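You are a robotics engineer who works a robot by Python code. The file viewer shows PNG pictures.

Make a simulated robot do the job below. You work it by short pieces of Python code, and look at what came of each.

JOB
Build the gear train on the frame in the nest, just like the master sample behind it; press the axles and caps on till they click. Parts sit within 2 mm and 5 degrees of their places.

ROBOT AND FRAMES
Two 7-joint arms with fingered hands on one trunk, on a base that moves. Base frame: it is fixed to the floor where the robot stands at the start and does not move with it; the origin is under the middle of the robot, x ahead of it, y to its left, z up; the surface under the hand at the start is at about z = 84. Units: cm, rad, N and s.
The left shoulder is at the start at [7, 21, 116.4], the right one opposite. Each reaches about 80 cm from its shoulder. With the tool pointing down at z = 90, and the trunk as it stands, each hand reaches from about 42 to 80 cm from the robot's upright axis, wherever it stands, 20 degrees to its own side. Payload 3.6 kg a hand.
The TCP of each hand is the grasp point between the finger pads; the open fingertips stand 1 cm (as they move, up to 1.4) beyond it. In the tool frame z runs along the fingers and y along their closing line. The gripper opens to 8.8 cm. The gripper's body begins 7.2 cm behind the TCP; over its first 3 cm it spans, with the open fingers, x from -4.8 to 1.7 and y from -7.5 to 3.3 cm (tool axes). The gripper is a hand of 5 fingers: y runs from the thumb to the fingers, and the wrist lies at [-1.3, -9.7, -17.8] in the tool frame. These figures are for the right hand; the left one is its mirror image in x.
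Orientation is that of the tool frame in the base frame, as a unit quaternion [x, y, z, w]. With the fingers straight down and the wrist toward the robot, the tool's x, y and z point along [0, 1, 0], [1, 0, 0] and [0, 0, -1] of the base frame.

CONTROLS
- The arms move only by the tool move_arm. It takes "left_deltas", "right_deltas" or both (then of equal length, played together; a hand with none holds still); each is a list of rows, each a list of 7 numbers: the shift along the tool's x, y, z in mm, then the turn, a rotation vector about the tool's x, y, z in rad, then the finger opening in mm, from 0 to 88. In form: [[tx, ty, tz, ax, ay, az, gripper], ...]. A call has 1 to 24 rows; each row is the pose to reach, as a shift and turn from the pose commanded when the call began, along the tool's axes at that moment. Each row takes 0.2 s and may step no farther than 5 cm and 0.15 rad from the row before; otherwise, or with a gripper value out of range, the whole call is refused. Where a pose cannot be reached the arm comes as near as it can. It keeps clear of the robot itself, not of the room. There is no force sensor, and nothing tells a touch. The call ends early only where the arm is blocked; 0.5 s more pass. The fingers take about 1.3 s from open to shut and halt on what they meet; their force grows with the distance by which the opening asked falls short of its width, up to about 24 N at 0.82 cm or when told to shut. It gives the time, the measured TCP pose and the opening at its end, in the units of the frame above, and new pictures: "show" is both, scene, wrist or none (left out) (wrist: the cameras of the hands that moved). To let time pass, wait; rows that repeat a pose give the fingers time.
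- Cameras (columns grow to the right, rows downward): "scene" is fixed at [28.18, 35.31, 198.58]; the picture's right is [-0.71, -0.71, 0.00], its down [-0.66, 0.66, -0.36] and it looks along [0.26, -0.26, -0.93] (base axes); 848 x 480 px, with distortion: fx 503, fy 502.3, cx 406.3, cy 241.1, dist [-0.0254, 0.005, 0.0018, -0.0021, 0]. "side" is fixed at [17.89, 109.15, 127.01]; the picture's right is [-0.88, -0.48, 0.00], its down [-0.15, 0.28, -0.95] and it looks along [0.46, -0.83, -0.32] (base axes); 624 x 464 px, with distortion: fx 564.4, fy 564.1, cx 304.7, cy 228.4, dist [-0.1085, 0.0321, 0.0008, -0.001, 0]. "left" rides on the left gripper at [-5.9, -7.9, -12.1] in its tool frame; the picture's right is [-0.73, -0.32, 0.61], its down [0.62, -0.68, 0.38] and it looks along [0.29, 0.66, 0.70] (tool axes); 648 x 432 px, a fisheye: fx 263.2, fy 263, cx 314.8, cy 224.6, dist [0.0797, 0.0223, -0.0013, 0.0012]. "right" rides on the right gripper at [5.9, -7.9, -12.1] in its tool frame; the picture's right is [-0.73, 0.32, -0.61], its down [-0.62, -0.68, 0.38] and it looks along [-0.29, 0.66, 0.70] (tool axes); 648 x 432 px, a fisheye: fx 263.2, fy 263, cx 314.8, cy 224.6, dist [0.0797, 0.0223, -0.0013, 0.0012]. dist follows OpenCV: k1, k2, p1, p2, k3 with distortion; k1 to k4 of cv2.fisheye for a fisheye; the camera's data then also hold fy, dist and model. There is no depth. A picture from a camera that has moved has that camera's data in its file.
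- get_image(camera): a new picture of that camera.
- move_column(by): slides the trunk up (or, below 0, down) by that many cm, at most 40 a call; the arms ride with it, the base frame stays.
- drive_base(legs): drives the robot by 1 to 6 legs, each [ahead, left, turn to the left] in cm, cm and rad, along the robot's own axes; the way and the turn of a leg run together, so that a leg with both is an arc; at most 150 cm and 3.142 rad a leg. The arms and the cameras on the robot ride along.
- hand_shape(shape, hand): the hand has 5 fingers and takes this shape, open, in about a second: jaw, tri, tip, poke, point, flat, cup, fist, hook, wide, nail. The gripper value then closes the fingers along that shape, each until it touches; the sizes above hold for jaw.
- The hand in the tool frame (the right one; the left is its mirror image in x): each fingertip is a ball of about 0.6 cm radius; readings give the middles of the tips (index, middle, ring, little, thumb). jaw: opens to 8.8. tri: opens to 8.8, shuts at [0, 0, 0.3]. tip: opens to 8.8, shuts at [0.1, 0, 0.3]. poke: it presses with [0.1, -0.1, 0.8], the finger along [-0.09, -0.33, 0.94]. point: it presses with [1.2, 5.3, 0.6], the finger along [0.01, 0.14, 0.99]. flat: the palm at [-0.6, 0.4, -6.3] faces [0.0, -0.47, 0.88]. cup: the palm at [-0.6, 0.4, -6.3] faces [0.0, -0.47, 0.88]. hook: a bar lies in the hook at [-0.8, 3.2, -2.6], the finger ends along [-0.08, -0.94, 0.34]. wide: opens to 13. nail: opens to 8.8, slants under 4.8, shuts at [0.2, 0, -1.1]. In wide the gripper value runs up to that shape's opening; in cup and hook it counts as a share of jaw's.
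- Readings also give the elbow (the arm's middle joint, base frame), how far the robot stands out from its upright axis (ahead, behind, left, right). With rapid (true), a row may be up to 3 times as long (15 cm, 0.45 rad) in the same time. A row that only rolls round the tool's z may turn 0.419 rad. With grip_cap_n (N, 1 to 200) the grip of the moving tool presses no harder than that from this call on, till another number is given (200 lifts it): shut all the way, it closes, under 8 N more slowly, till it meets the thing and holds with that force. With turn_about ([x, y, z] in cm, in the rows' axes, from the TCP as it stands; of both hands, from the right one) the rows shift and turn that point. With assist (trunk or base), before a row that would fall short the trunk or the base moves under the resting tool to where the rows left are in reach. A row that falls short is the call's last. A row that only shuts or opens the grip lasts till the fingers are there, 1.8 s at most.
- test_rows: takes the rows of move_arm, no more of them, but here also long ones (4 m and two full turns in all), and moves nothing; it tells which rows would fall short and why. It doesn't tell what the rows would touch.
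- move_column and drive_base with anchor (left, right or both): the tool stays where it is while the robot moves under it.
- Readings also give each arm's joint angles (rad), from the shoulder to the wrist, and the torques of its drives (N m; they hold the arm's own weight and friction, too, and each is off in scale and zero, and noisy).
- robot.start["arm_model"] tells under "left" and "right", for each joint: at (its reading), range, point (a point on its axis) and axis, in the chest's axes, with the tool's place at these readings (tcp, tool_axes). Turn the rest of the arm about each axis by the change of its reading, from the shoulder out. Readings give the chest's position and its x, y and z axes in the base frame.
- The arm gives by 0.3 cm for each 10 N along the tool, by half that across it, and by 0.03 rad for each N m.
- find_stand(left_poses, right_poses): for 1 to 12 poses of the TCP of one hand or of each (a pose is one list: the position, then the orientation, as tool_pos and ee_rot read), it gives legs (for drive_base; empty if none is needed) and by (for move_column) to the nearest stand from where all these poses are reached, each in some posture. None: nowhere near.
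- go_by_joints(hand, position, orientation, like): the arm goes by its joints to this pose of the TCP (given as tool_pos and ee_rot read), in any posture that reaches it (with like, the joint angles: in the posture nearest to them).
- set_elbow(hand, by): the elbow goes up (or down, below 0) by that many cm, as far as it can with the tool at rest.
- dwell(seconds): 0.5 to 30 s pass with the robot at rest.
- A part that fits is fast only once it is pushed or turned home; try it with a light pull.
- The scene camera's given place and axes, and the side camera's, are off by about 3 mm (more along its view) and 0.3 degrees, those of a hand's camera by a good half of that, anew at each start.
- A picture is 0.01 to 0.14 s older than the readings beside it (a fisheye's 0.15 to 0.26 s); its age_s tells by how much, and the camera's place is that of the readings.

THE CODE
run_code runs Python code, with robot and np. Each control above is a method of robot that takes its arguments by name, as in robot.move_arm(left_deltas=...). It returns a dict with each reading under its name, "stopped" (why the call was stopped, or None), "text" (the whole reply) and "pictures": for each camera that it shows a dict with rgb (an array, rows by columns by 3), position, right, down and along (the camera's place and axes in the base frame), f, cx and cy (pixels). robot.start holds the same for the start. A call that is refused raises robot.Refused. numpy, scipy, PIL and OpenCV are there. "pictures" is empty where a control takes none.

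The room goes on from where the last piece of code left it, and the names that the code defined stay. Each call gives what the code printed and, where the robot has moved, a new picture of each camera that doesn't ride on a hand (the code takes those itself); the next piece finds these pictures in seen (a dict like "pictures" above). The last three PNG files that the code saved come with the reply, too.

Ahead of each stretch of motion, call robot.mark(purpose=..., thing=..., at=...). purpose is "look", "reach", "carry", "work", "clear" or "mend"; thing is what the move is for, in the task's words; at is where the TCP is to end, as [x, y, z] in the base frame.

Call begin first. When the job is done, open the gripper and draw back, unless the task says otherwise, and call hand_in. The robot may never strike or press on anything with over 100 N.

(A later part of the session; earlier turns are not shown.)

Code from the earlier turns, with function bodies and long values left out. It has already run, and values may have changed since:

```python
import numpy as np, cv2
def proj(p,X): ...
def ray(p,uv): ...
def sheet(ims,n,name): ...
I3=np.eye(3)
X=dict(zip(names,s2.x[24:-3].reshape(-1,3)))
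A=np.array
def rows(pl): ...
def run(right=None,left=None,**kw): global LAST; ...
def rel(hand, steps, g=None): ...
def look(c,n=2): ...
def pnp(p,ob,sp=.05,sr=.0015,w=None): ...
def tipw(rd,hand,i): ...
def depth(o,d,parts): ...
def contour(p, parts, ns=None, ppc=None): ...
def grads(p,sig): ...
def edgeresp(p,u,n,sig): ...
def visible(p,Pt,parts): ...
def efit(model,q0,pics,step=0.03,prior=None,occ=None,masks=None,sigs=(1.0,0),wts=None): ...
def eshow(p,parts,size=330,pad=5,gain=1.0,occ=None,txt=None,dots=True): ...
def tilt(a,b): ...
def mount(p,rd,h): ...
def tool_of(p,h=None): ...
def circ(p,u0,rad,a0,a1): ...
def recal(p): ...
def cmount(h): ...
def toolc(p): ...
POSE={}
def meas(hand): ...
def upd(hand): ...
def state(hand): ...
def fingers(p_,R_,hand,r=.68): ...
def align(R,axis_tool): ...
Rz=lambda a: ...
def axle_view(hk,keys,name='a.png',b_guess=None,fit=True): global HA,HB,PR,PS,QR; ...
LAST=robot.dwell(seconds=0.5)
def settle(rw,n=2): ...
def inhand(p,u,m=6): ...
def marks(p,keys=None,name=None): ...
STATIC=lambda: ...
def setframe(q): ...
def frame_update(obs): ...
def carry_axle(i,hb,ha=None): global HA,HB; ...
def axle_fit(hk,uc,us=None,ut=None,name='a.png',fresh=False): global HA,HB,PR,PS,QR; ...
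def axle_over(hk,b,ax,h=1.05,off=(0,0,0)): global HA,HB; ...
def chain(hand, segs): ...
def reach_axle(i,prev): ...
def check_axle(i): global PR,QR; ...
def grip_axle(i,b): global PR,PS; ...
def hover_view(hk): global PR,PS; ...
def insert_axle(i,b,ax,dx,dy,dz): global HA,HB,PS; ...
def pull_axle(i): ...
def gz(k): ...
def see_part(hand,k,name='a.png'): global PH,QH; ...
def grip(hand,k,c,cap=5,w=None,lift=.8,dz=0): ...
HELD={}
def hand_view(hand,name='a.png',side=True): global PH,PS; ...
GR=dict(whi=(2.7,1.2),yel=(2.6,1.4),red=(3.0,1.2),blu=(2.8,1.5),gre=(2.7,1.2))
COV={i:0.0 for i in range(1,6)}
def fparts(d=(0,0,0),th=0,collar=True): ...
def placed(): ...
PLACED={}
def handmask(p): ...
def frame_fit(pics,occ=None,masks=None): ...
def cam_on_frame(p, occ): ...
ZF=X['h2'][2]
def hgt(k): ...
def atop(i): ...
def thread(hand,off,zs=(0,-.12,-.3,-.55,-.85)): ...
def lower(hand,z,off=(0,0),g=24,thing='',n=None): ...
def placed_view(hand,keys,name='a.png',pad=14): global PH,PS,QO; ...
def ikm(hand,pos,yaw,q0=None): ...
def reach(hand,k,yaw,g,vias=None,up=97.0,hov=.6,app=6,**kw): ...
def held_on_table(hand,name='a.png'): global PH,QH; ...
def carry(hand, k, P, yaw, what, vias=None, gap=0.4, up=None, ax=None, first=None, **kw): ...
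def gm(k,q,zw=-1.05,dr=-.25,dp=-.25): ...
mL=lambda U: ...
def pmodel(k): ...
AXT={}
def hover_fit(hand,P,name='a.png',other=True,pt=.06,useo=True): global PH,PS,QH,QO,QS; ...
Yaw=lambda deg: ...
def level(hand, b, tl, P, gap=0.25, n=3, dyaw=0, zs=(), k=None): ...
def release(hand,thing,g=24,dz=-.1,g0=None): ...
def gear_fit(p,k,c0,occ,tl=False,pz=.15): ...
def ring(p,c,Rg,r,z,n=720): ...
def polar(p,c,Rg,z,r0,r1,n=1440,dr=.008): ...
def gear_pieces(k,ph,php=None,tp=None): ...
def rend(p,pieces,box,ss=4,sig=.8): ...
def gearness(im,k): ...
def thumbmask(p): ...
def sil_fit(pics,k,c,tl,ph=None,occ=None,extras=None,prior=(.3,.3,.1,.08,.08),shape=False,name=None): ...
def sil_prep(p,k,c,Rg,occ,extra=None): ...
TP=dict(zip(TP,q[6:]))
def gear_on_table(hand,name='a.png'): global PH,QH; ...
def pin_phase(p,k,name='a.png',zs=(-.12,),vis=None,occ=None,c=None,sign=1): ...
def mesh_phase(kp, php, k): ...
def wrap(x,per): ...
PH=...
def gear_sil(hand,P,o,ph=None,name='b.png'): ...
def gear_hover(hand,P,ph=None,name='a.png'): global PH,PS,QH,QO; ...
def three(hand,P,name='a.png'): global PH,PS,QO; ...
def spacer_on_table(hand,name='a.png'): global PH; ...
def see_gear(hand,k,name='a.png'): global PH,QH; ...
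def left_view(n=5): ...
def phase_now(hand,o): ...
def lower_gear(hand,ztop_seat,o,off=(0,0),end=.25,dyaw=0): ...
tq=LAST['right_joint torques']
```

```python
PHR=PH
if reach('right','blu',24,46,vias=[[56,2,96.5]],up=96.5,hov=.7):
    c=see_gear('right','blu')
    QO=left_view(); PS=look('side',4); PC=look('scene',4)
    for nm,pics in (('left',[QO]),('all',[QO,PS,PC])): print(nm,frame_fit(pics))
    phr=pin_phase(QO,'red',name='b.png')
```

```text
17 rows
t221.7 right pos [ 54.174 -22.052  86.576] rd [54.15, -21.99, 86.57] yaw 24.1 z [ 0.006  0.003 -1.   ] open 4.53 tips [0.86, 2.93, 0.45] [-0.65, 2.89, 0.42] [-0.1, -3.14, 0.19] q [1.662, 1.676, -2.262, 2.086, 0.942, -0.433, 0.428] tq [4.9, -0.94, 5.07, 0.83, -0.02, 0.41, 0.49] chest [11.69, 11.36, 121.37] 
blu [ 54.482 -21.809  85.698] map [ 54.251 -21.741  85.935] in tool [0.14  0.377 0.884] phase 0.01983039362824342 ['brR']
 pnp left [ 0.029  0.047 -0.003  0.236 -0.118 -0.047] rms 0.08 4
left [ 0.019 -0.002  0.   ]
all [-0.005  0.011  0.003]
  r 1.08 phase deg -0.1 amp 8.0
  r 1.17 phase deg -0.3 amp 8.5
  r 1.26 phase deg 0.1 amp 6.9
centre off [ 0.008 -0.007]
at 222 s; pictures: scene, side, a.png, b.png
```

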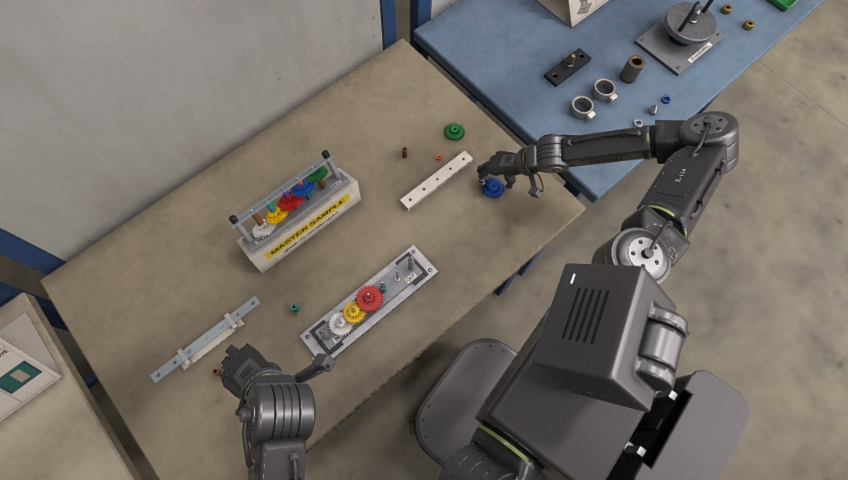

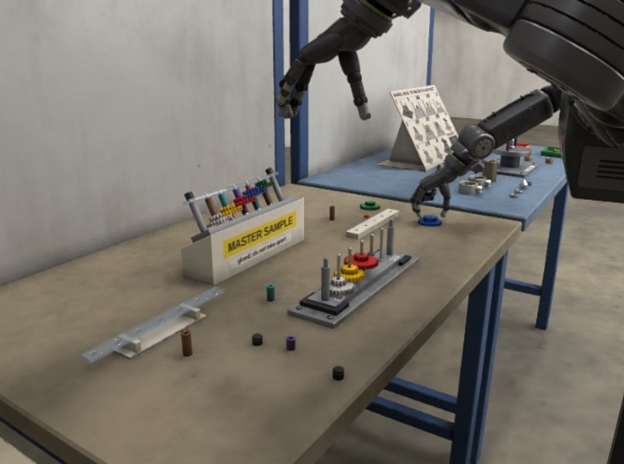

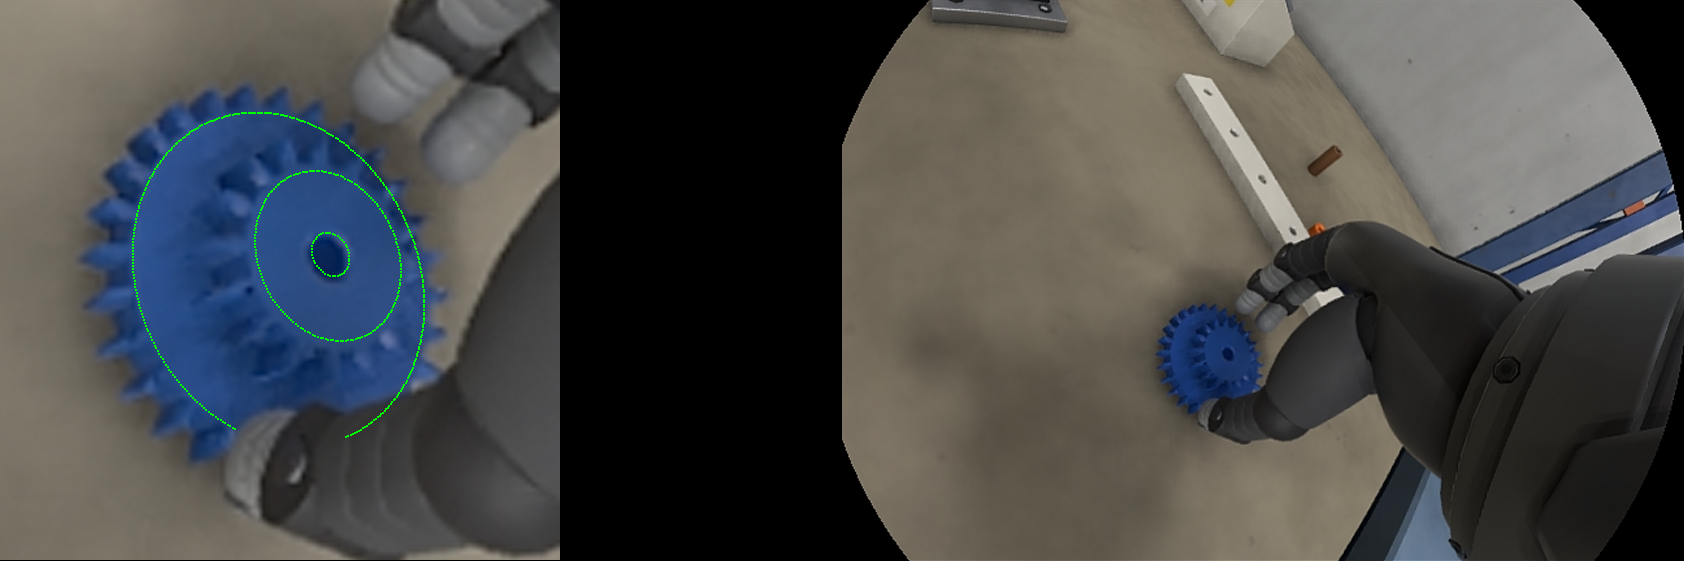

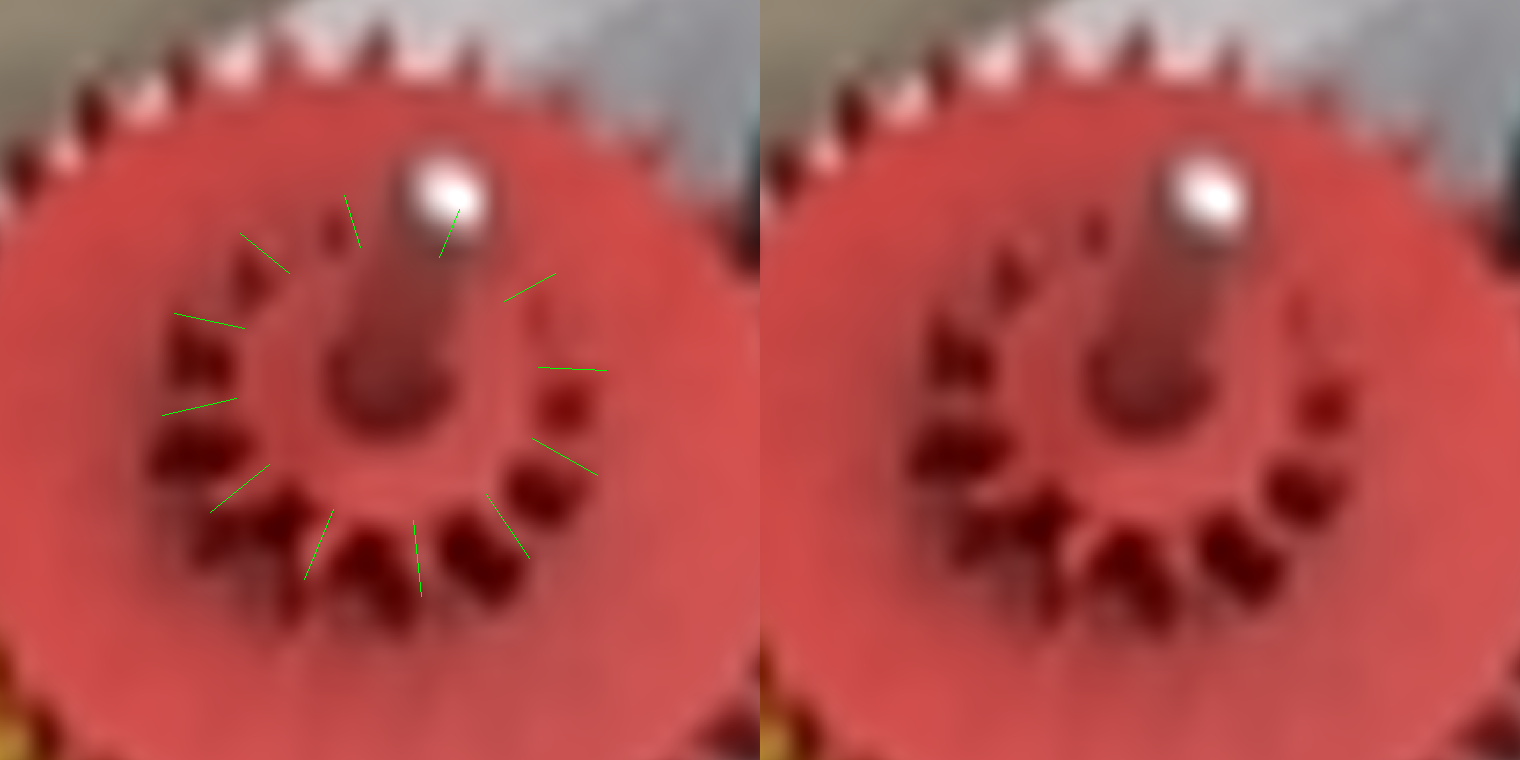

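```python
p_,R_=meas('right'); c=p_+R_@A([.244,.228,.65]); print(c)
GC=A([0.0,0.08,0])
grip('right','blu',c,cap=4,w=39,dz=0.07)
def gear_on_table(hand,name='a.png'):
    global PH,QH
    k,ct=HELD[hand][:2]; PH=look(hand,3); QH=PH
    p_,R_=toolc(QH); occ=fingers(p_,R_,hand); c0=p_+R_@ct; c0[2]=X[k][2]
    c1,q=sil_fit([QH],k,c0,(0,0),occ=occ,prior=(.3,.3,.005,.002,.002))
    c2,q2,mm=gear_fit(QH,k,c1,occ,tl=True,pz=.03)
    print('flat',R_.T@(c1-p_),q,'\nedge',R_.T@(c2-p_),q2)
    HELD[hand]=(k,R_.T@(c1-p_)); AXT[hand]=R_.T@A([0,0,1.])
    sheet([eshow(QH,[(c1,I3,pmodel(k))],700,pad=14,gain=1.2,occ=occ),eshow(QH,mm,700,pad=14,gain=1.2,occ=occ)],2,name); return q[5]
ph0=gear_on_table('right')
```

```text
[ 54.302 -21.775  85.931]
t223.7 right pos [ 54.164 -21.556  85.877] rd [54.16, -21.63, 85.81] yaw 24.0 z [ 0.006  0.002 -1.   ] open 2.87 tips [0.75, 2.03, 0.37] [-0.69, 2.13, 0.31] [-0.02, -2.12, 0.24] q [1.613, 1.642, -2.258, 2.073, 0.852, -0.401, 0.529] tq [4.62, -0.05, 4.7, 0.47, 0.06, 0.46, 0.47] chest [11.57, 11.32, 121.63] 
held at ('blu', array([-0.257,  0.037, -0.054]))
flat [-0.243  0.148 -0.012] [ 0.096  0.058 -0.     0.     0.001  0.045] 
edge [-0.152  0.142  0.007] [-0.043  0.08  -0.019 -0.043 -0.119]
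at 224 s; pictures: scene, side, a.png
```

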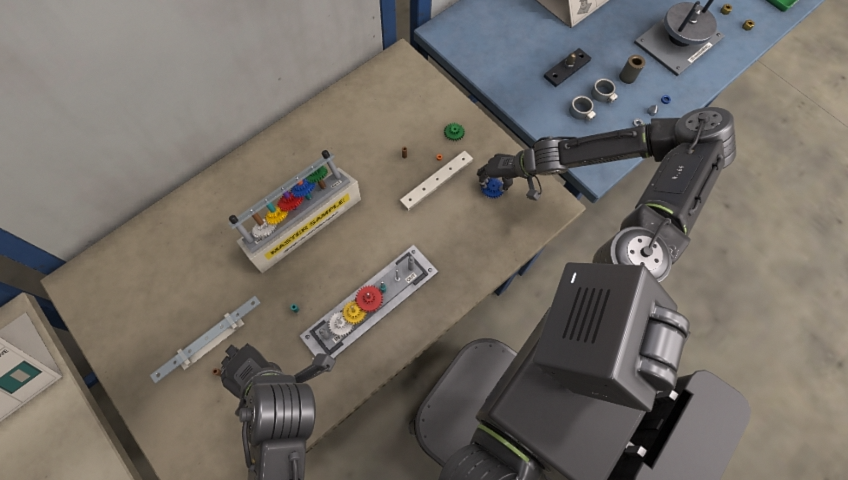

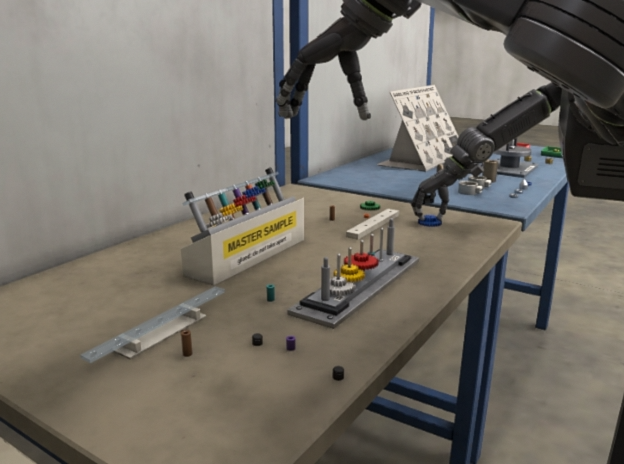

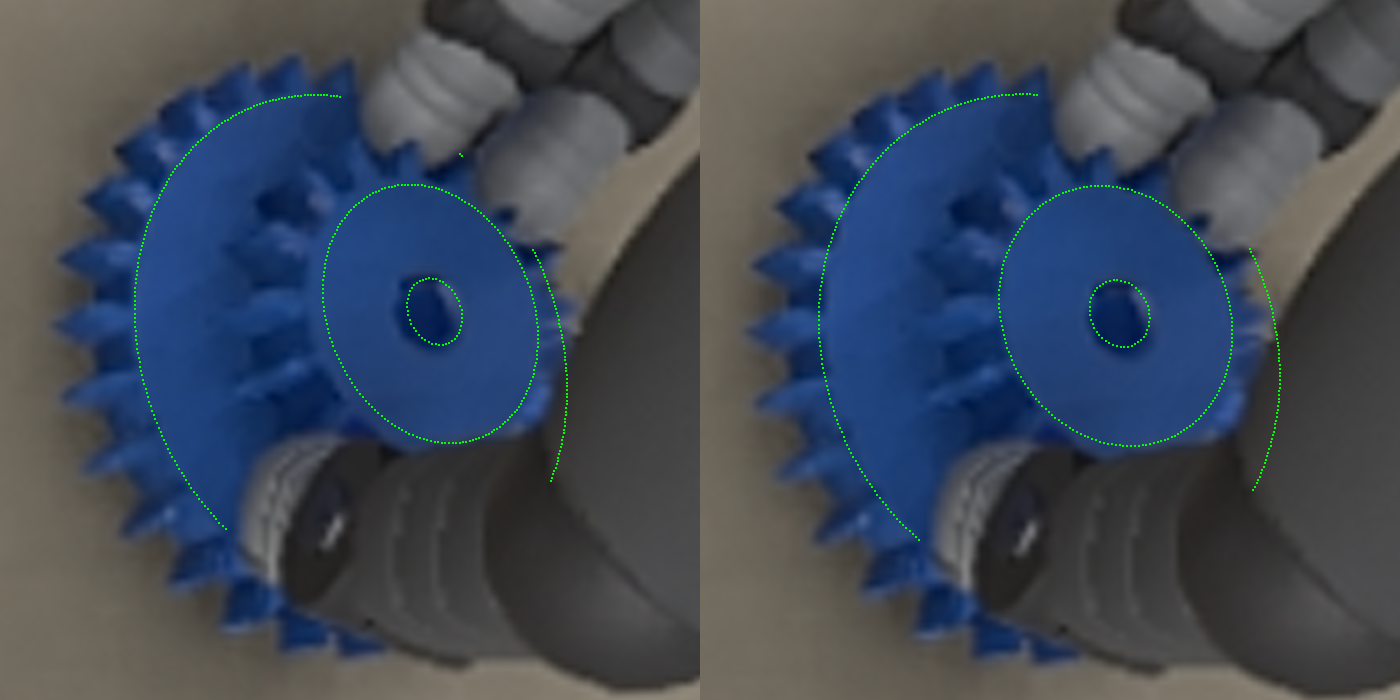

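```python
HELD['right']=('blu',A([-.2,.12,-.05]))
yaw0=24.0; w,per=mesh_phase('red',phr,'blu'); yaw=28+np.degrees(wrap(w-ph0-np.radians(28-yaw0),per)); print(yaw)
if carry('right','blu',atop(4),yaw,'blue gear onto axle 4',vias=[[56,0]],first=92.5,gap=.5,v0=.6,acc=.75):
    o=hover_fit('right',atop(4))
    b2,q2=gear_sil('right',atop(4),o); print('phase err',np.degrees(wrap(q2[5]-w,per)))
```

```text
34.14960008355715
18 rows
t228.1 right pos [54.106 16.955 95.184] rd [54.1, 16.97, 95.2] yaw 33.9 z [-0.001 -0.003 -1.   ] open 2.85 tips [0.75, 2.03, 0.37] [-0.7, 2.09, 0.36] [-0.02, -2.12, 0.24] q [1.527, 0.513, -1.827, 2.168, 0.73, -1.19, 1.401] tq [13.17, 0.87, 5.76, 0.25, -0.27, 0.2, 0.44] chest [11.7, 11.48, 121.5] 
 cam on frame [ 0.006 -0.033 -0.093]
 pnp left [-0.019  0.013 -0.006  0.028  0.058 -0.072] rms 0.06 4
 cam on frame [-0.164  0.111 -0.021]
hand q [-0.129  0.071 -0.021  0.114 -0.081] bottom-rod top [0.113 0.315 0.294] top in tool [-0.068  0.053 -0.029]
hand+side q [-0.197  0.067  0.106 -0.053 -0.076] bottom-rod top [0.035 0.011 0.412] top in tool [-0.034 -0.006 -0.156]
all q [-0.335  0.096  0.194  0.058 -0.024] bottom-rod top [-0.195  0.239  0.495] top in tool [ 0.067 -0.105 -0.244]
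sil 1 [ 0.653 -0.052 -1.038  0.052 -0.085  0.119] bottom-rod [ 0.567  0.177 -0.538]
sil 2 [ 0.258 -0.265 -0.208  0.115  0.014  0.068] bottom-rod [-0.005  0.077  0.296]
sil 3 [ 0.325 -0.268 -0.301  0.113  0.03   0.036] bottom-rod [0.032 0.07  0.203]
phase err 2.2226200530587055
at 228 s; pictures: scene, side, a.png, b.png
```

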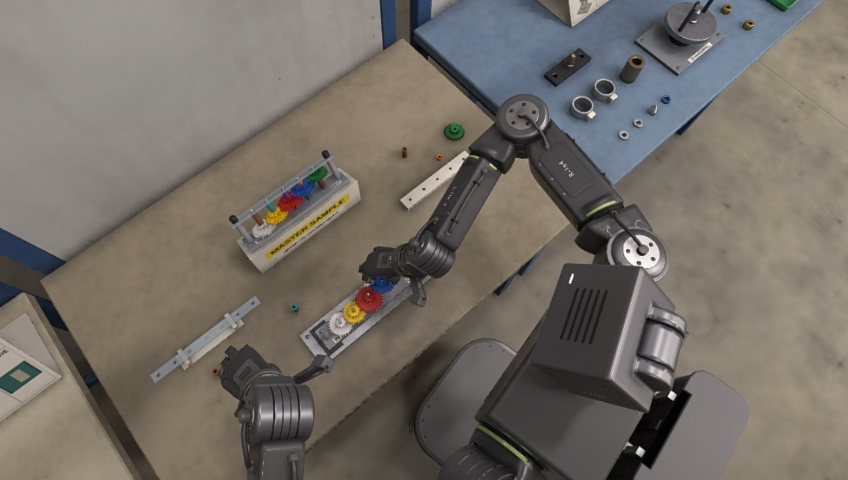

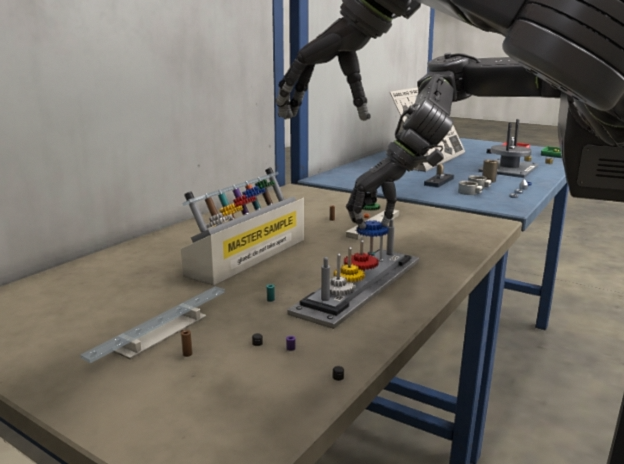

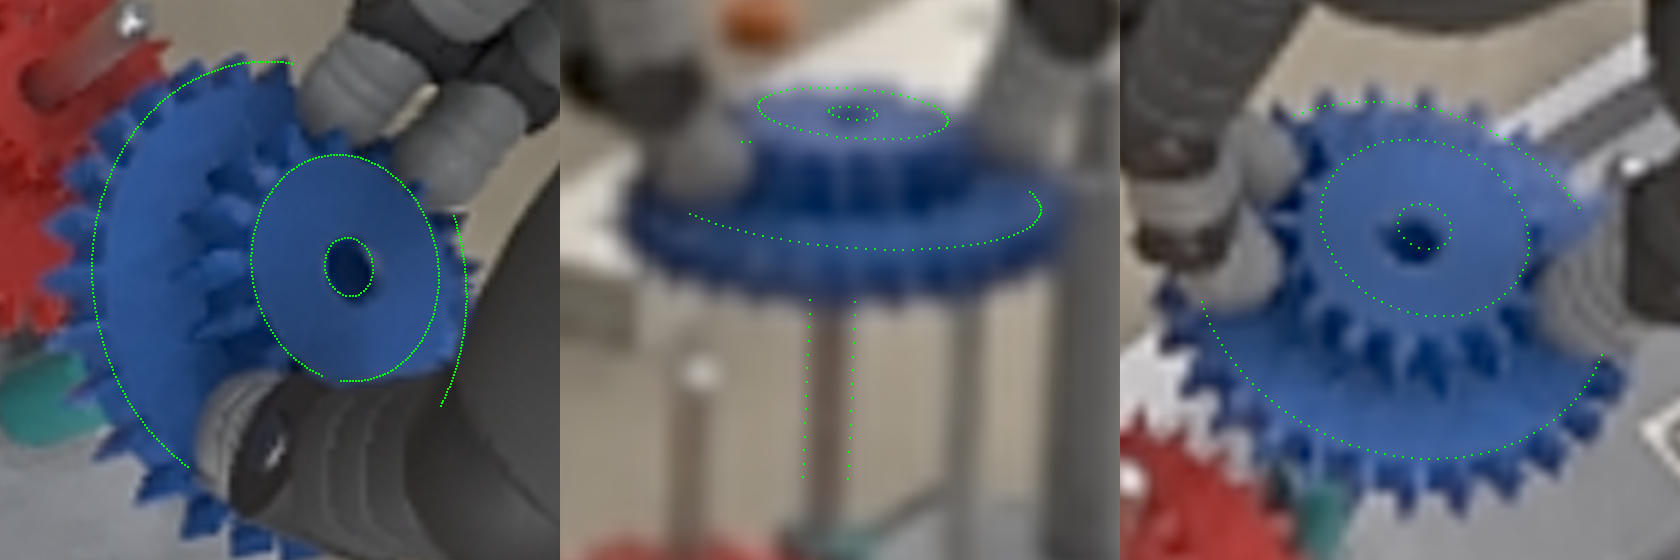

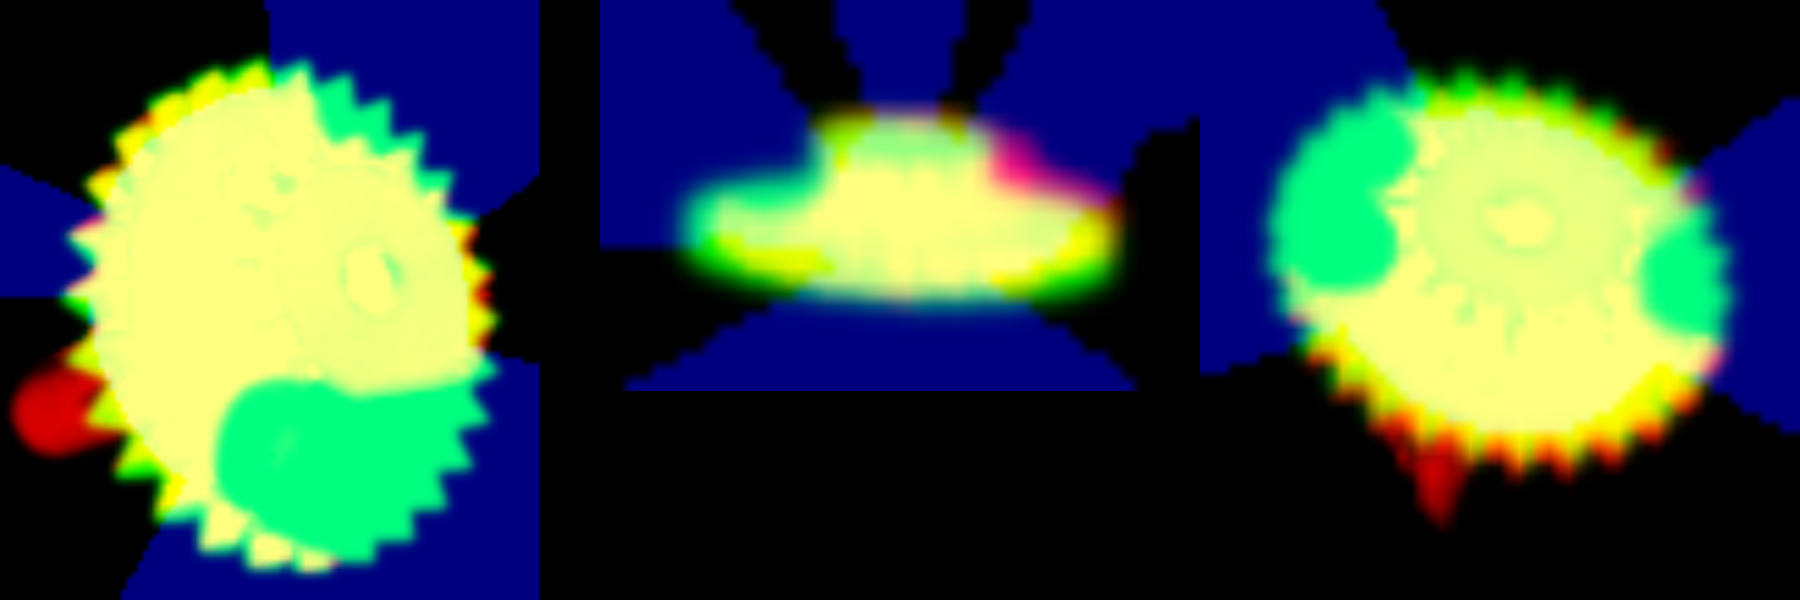

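```python
def gearness(im,k):
    im=im.astype(float)+6; r,g,b=im[...,0],im[...,1],im[...,2]
    if k=='yel': s=np.minimum(r,g*1.2)-1.35*b; n=np.maximum(r,40)
    if k=='red': s=r-1.35*np.maximum(g,b); n=np.maximum(r,30)
    if k=='blu': s=b-1.06*np.maximum(r,g); n=np.maximum(b,30)
    if k=='gre': s=g-1.08*np.maximum(r,b*1.1); n=np.maximum(g,30)
    return np.clip(s/n,0,None)
def bore_uv(p,c,Rg,k):
    # middle of the dark bore, found as the darkness centroid inside the pinion's face
    u=proj(p,c); s=p['f']/np.linalg.norm(c-p['position']); r=int(np.ceil(.75*s))+1; x0,y0=np.round(u).astype(int)
    yy,xx=np.mgrid[y0-r:y0+r+1,x0-r:x0+r+1]; d=ray(p,np.c_[xx.ravel(),yy.ravel()].astype(float)); n=Rg[:,2]
    P=p['position']+d*(((c-p['position'])@n)/(d@n))[:,None]; g=p['rgb'][yy,xx].astype(float).mean(2).ravel(); cc=c.copy()
    for it in range(4):
        rr=np.linalg.norm(P-cc,axis=1); face=np.median(g[(rr>.55)&(rr<.8)]); dark=np.percentile(g[rr<.5],8); w=np.clip((face-g)/(face-dark),0,.8)*(rr<.58)
        w=np.clip(w-.15,0,None); cc=(P*w[:,None]).sum(0)/w.sum()
    return proj(p,cc)
def gear_pose(pics,k,c,tl,ph,occ,bores=(0,),prior=(.3,.3,.12,.08,.08),name='a.png',wb=(3,6,3)):
    for rep in range(2):
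        Rg=tilt(*tl); S=[sil_prep(p,k,c,Rg,occ) for p in pics]; B={i:bore_uv(pics[i],c,Rg,k) for i in bores}; n=len(pics)
        def pcs(q,i):
            tp=dict(TP); tp['ra']=TP['ra']+q[6+2*i]; tp['w0']=TP['w0']+q[7+2*i]; Rg=tilt(q[3],q[4]); return [c+q[:3]+x@Rg.T for x in gear_pieces(k,q[5],None,tp)]
        q0=np.r_[0,0,0,tl,ph,np.zeros(2*n)]; pr=np.r_[prior,100,[.1,.1]*n]; st=np.r_[.02,.02,.02,.01,.01,.008,[.02]*(2*n)]
        def f(q):
            return np.concatenate([((rend(p,pcs(q,i),b)-al)*ok).ravel()/.25 for i,(p,(b,al,ok)) in enumerate(zip(pics,S))]),np.concatenate([4*(q-q0)/pr]+[wb[i]*4*(proj(pics[i],c+q[:3])-B[i]) for i in B])
        F=lambda q:np.concatenate(f(q)); q=q0.copy(); m=len(f(q)[0])
        for it in range(7):
            r=F(q); J=A([(F(q+e*st)-F(q-e*st))/2 for e in np.eye(len(q))]).T; w=1/np.sqrt(1+r*r); w[m:]=1
            dq=-np.linalg.solve(J.T@(J*w[:,None])+1e-2*np.eye(len(q)),J.T@(w*r)); q=q+dq*st
            if np.abs(dq).max()<.1: break
        res=[np.round(proj(pics[i],c+q[:3])-B[i],2) for i in B]
        ims=[]
        for i,(p,(b,al,ok)) in enumerate(zip(pics,S)):
            mm=rend(p,pcs(q,i),b); im=np.stack([al,mm,np.where(ok,0,.5)],-1); s=420/max(im.shape[:2]); ims.append(cv2.resize((im*255).astype(np.uint8),None,fx=s,fy=s))
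        c=c+q[:3]; tl=q[3:5]; ph=q[5]
    if name: sheet([eshow(p,[(c,tilt(*tl),pmodel(k))],560,pad=8,gain=1.3,occ=occ) for p in pics]+ims,len(pics),name)
    return c,tl,ph,q[6:],res
QL=left_view(); p_,R_=toolc(QH); occ=fingers(p_,R_,'right'); c0=p_+R_@A([-.15,.08,-.08])
for pics,bo in (([QH,QL],(0,1)),([QH,QL,PS],(0,1))):
    c1,tl,ph,ex,res=gear_pose(pics,'blu',c0,(0.03,0),w+.03,occ,bores=bo)
    print('top in tool',R_.T@(c1-p_),'tilt',tl,'bottom',c1+tilt(*tl)@A([0,0,-1.8])-atop(4),'phase err',np.degrees(wrap(ph-w,per)),ex,res)
L=fparts()
sheet([eshow(p,L,800,pad=4,gain=1.2,occ=occ+placed()+[(c1,I3,[(3,-1.8,-1.1,0)])]) for p in (QH,QL)],2,'b.png')
```

```text
pnp left [-0.019  0.013 -0.006  0.029  0.058 -0.071] rms 0.06 4
top in tool [-0.118  0.06   0.024] tilt [ 0.004 -0.012] bottom [0.023 0.082 0.223] phase err 0.26016994328611814 [-0.104 -0.126 -0.091 -0.112] [array([ 0.04, -0.12]), array([ 0.04, -0.44])]
top in tool [-0.112  0.055  0.008] tilt [ 0.007 -0.01 ] bottom [0.01  0.088 0.24 ] phase err 0.3074921795165637 [-0.11  -0.123 -0.093 -0.112 -0.084 -0.   ] [array([ 0.1 , -0.18]), array([ 0.1 , -0.46])]
at 228 s; pictures: a.png, b.png
```

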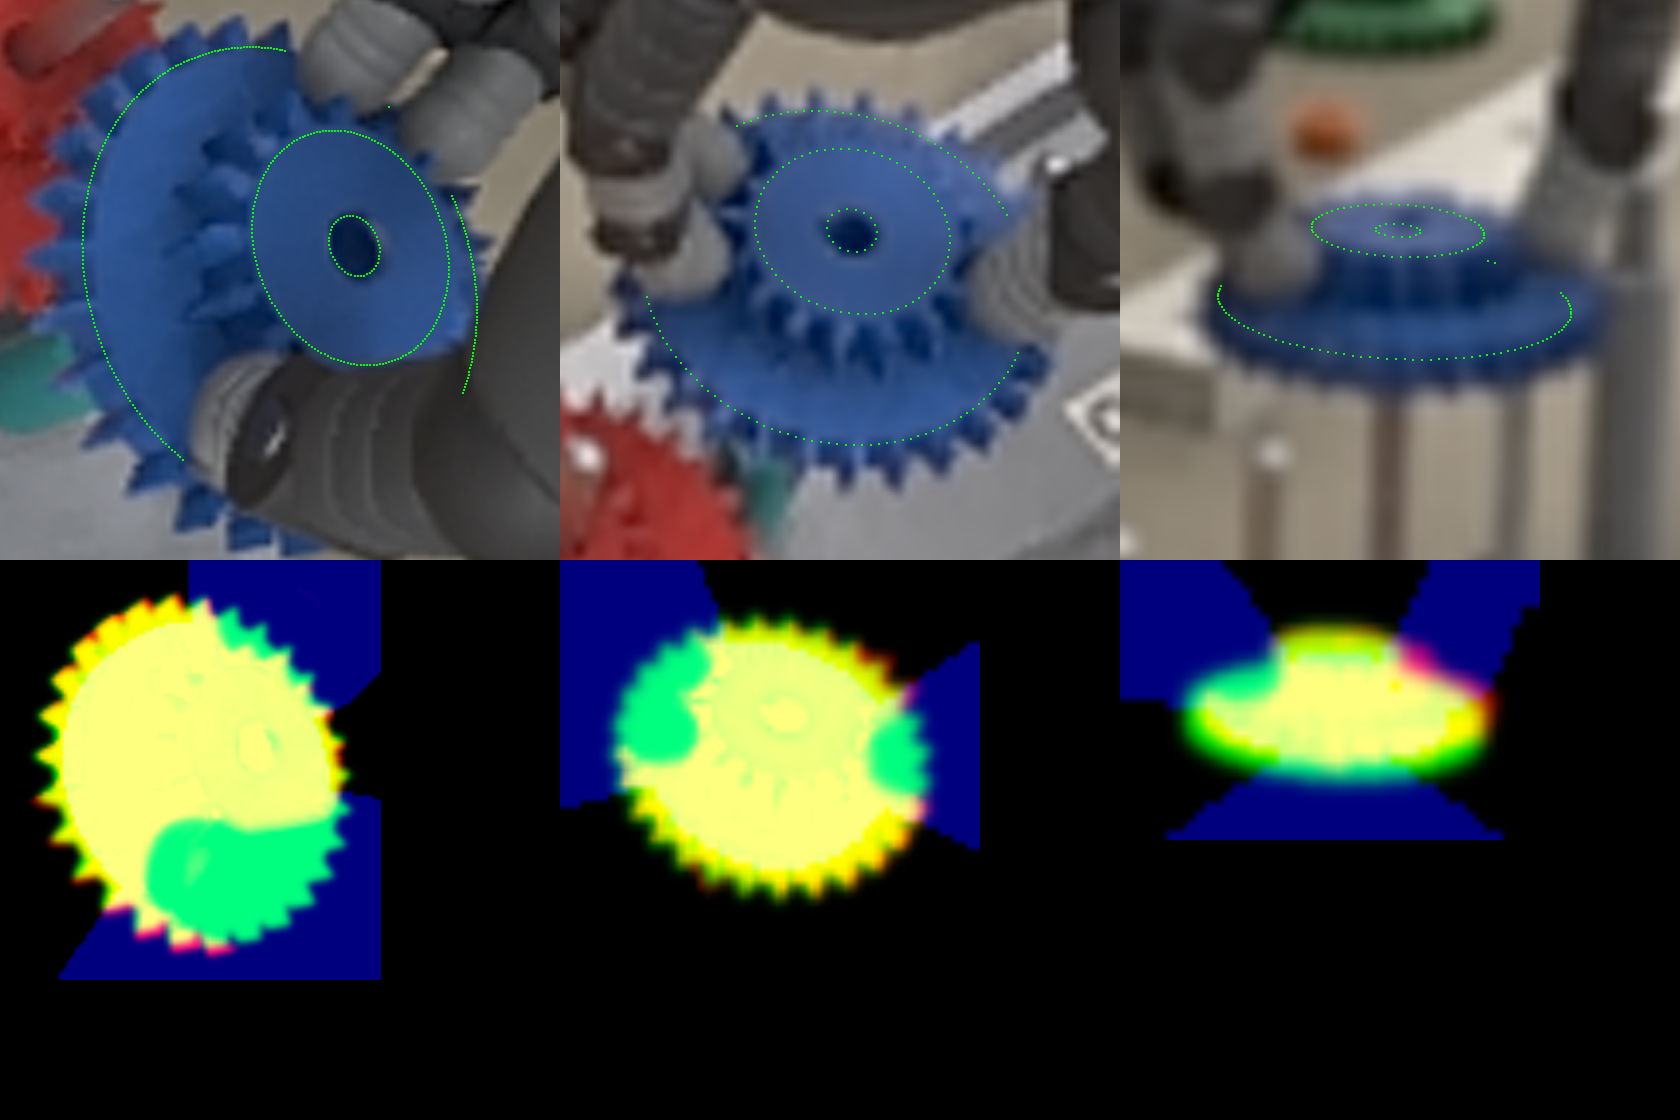

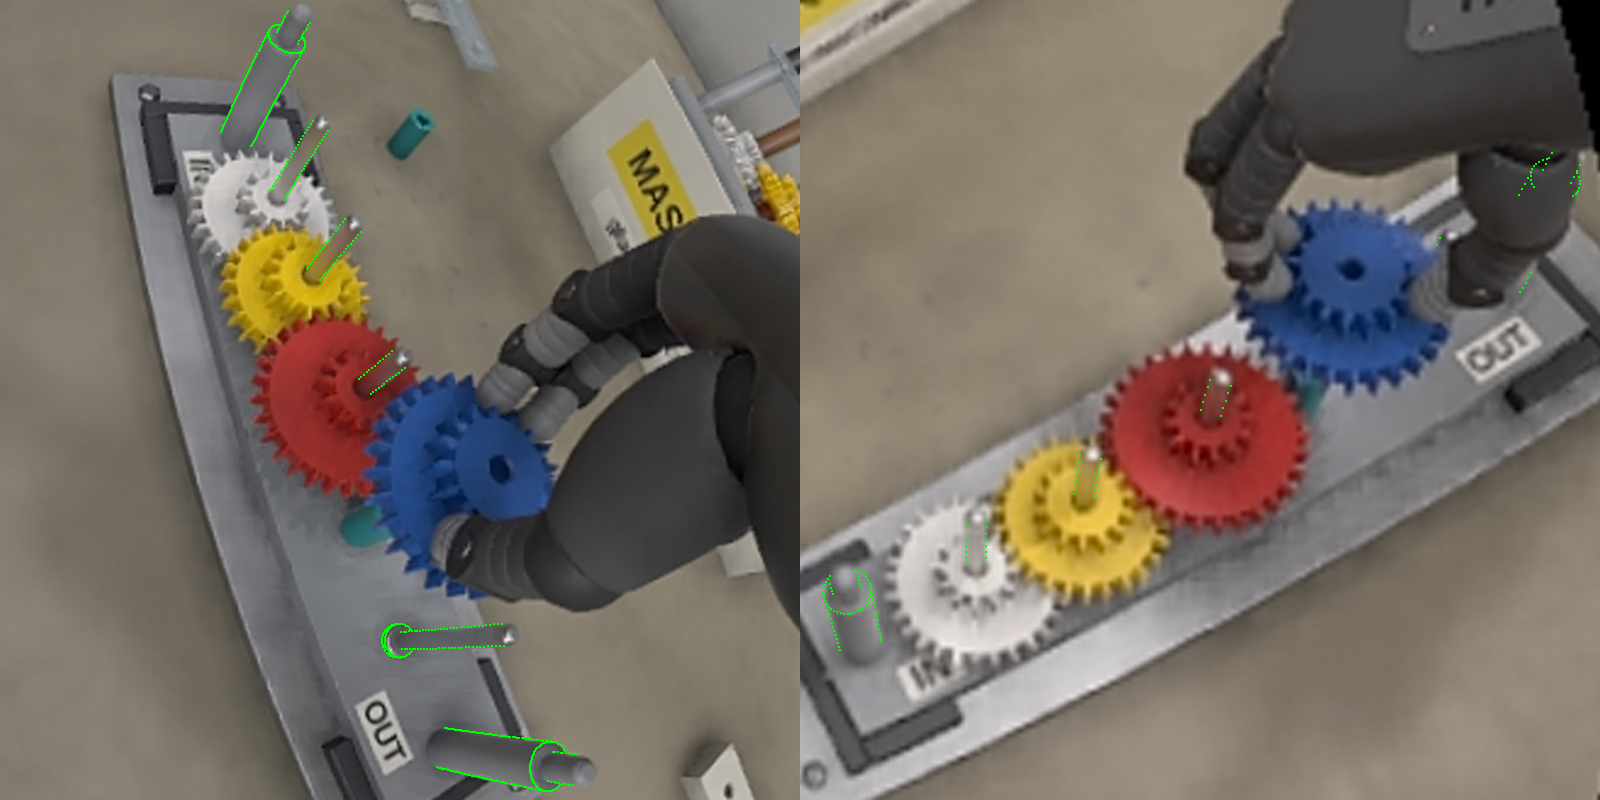

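```python
HELD['right']=('blu',A([-.1,.03,-.03])); AXT['right']=meas('right')[1].T@A([0,0,1.])
def gear_hover(hand,P,ph,name='a.png'):
    global PH,PS,QH,QL
    k,ct=HELD[hand][:2]; PH=look(hand,3); PS=look('side',3); p_,R_=toolc(PH); occ=fingers(p_,R_,hand)
    body=lambda c:[(c,I3,pmodel(k)+[(GR[k][0]+.25,-1.85,-1.1,0)])]
    QH=cam_on_frame(PH,occ+body(p_+R_@ct)); p_,R_=toolc(QH); POSE[hand]=(p_,R_); occ=fingers(p_,R_,hand)
    c0=p_+R_@ct; a=R_@AXT.get(hand,R_.T@A([0,0,1.])); tl=A([-a[1],a[0]]); QL=left_view()
    if ph is None: ph=sil_fit([QH],k,c0,tl,occ=occ,prior=(.2,.2,.005,.01,.01))[1][5]
    c1,tl,ph,ex,res=gear_pose([QH,QL,PS],k,c0,tl,ph,occ,bores=(0,1),name=name); b=c1+tilt(*tl)@A([0,0,-1.8])
    print('top in tool',R_.T@(c1-p_),'tilt',tl,'bottom',b-P,'phase',ph,ex,res)
    return {'all':(np.r_[0,0,0,tl,ph],b)}
thread('right',[-.02,.02],zs=(-.12,-.26,-.43,-.68))
o=gear_hover('right',atop(4),ph)
```

```text
t229.4 right pos [54.253 16.842 94.535] rd [54.24, 16.94, 94.54] yaw 33.9 z [-0.003 -0.005 -1.   ] open 2.85 tips [0.75, 2.03, 0.37] [-0.7, 2.09, 0.36] [-0.02, -2.12, 0.24] q [1.513, 0.513, -1.834, 2.161, 0.712, -1.183, 1.403] tq [11.98, 1.06, 5.49, 0.41, -0.34, 0.04, 0.48] chest [11.7, 11.49, 121.5] 
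 cam on frame [-0.014  0.027 -0.026]
 pnp left [-0.02   0.014 -0.004  0.023  0.055 -0.101] rms 0.07 4
top in tool [-0.123  0.018 -0.017] tilt [ 0.024 -0.   ] bottom [ 0.101 -0.018 -0.309] phase 0.2195354545217166 [-0.09  -0.13  -0.095 -0.092 -0.059 -0.   ] [array([ 0.22, -0.19]), array([ 0.06, -0.39])]
at 229 s; pictures: scene, side, a.png
```

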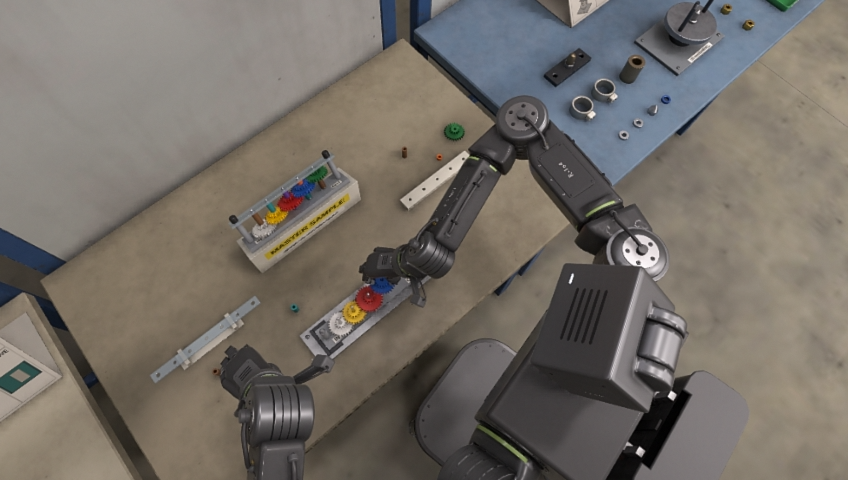

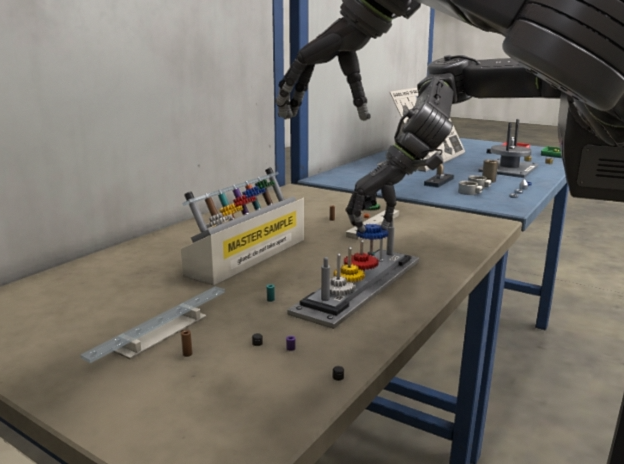

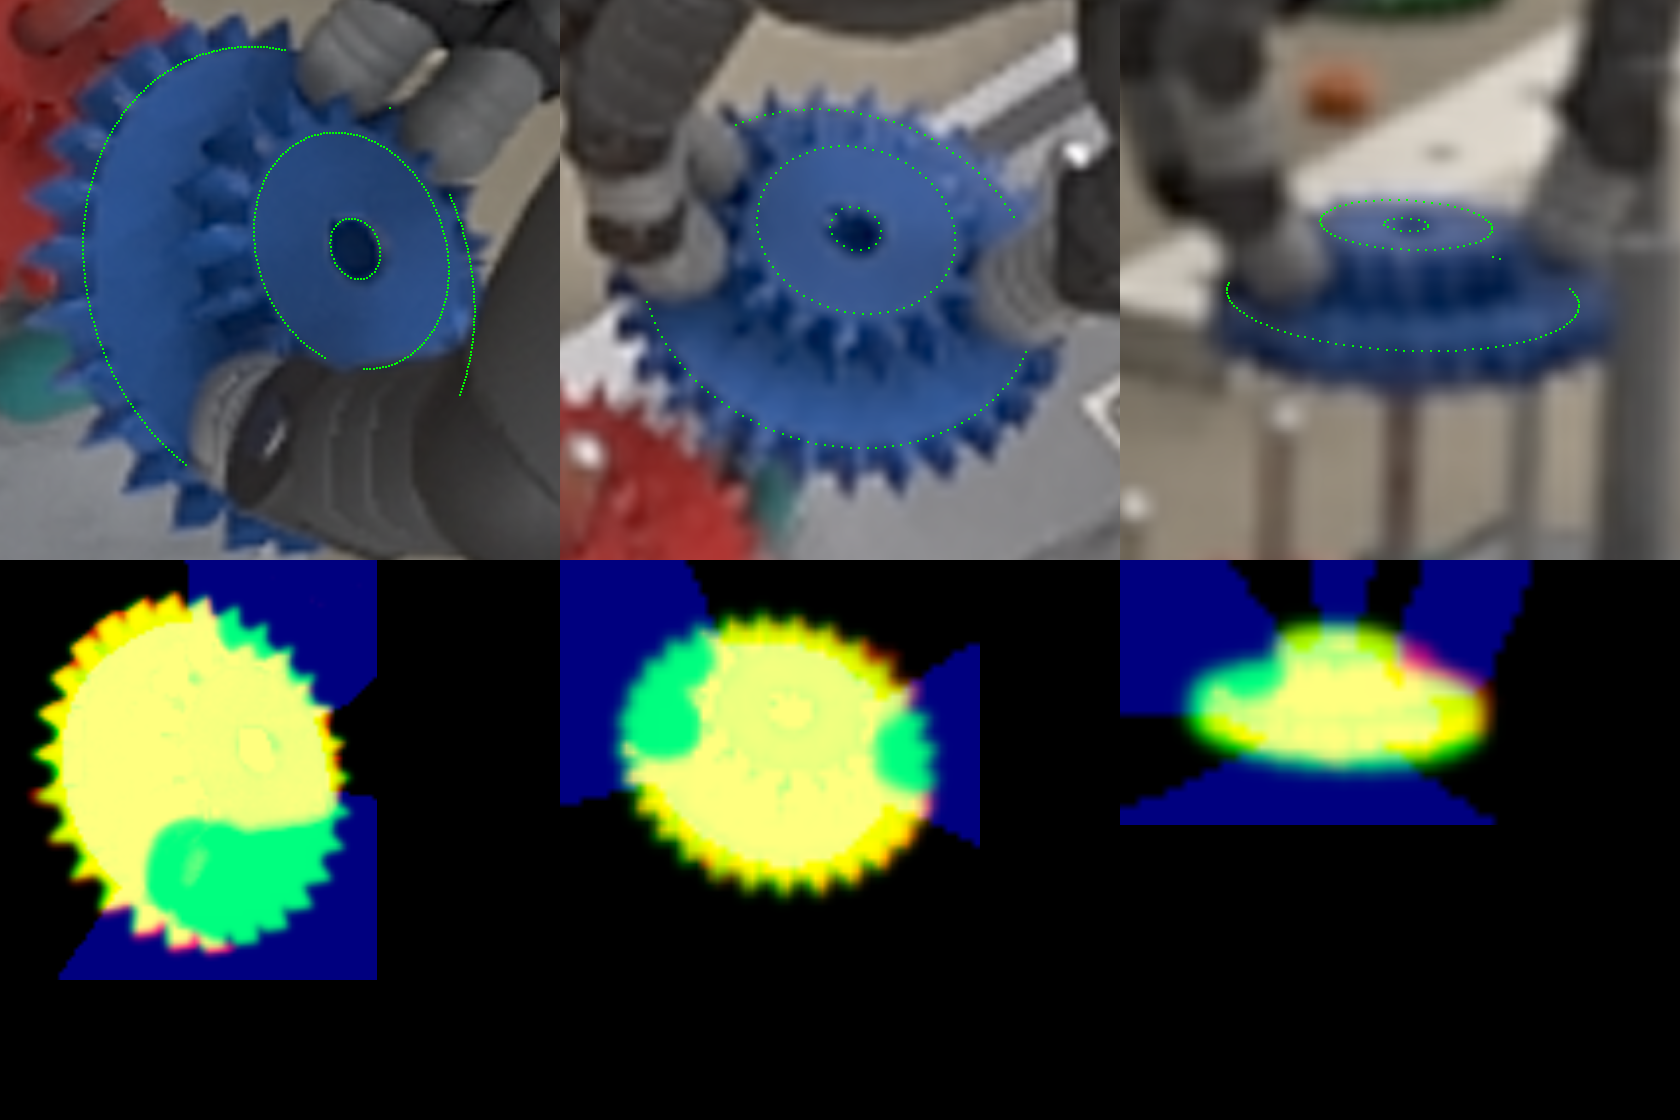

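```python
run(right=rel('right',[[-.03,0,-.25],[-.05,0,-.6]]))
if LAST['right_joint torques'][0]>10.8:
    o=gear_hover('right',atop(4),ph,name=None)
    if o['all'][1][2]-atop(4)[2]<-.7:
        e=np.degrees(wrap(o['all'][0][5]-w,per)); print('phase err',e)
        lower_gear('right',ZF+.2+2.7+1.8,o,dyaw=-e if abs(e)>1.2 else 0)
three('right',X['h4']+[0,0,4.5])
```

```text
t230.4 right pos [54.197 16.884 93.855] rd [54.18, 16.87, 93.84] yaw 34.0 z [-0.002 -0.005 -1.   ] open 2.85 tips [0.75, 2.03, 0.37] [-0.7, 2.09, 0.36] [-0.02, -2.12, 0.24] q [1.497, 0.511, -1.841, 2.154, 0.693, -1.18, 1.407] tq [12.3, 0.13, 5.45, -0.05, -0.39, 0.24, 0.42] chest [11.7, 11.47, 121.5] 
 cam on frame [-0.05  -0.16  -0.029]
 pnp left [-0.029  0.01  -0.021  0.028  0.046 -0.118] rms 0.05 4
top in tool [-0.091  0.013 -0.042] tilt [ 0.009 -0.011] bottom [ 0.009 -0.092 -0.955] phase 0.2223213921538397 [-0.107 -0.123 -0.104 -0.097 -0.077 -0.   ] [array([ 0.18, -0.16]), array([ 0.05, -0.41])]
phase err 0.032263229211794545
t231.9 right pos [54.169 16.887 91.267] rd [54.25, 16.93, 91.33] yaw 34.0 z [-0.004 -0.003 -1.   ] open 2.85 tips [0.75, 2.03, 0.37] [-0.7, 2.09, 0.36] [-0.02, -2.12, 0.24] q [1.438, 0.503, -1.868, 2.121, 0.618, -1.159, 1.417] tq [12.13, 0.14, 5.44, 0.54, -0.39, 0.12, 0.5] chest [11.71, 11.48, 121.5]
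at 232 s; pictures: scene, side, a.png
```

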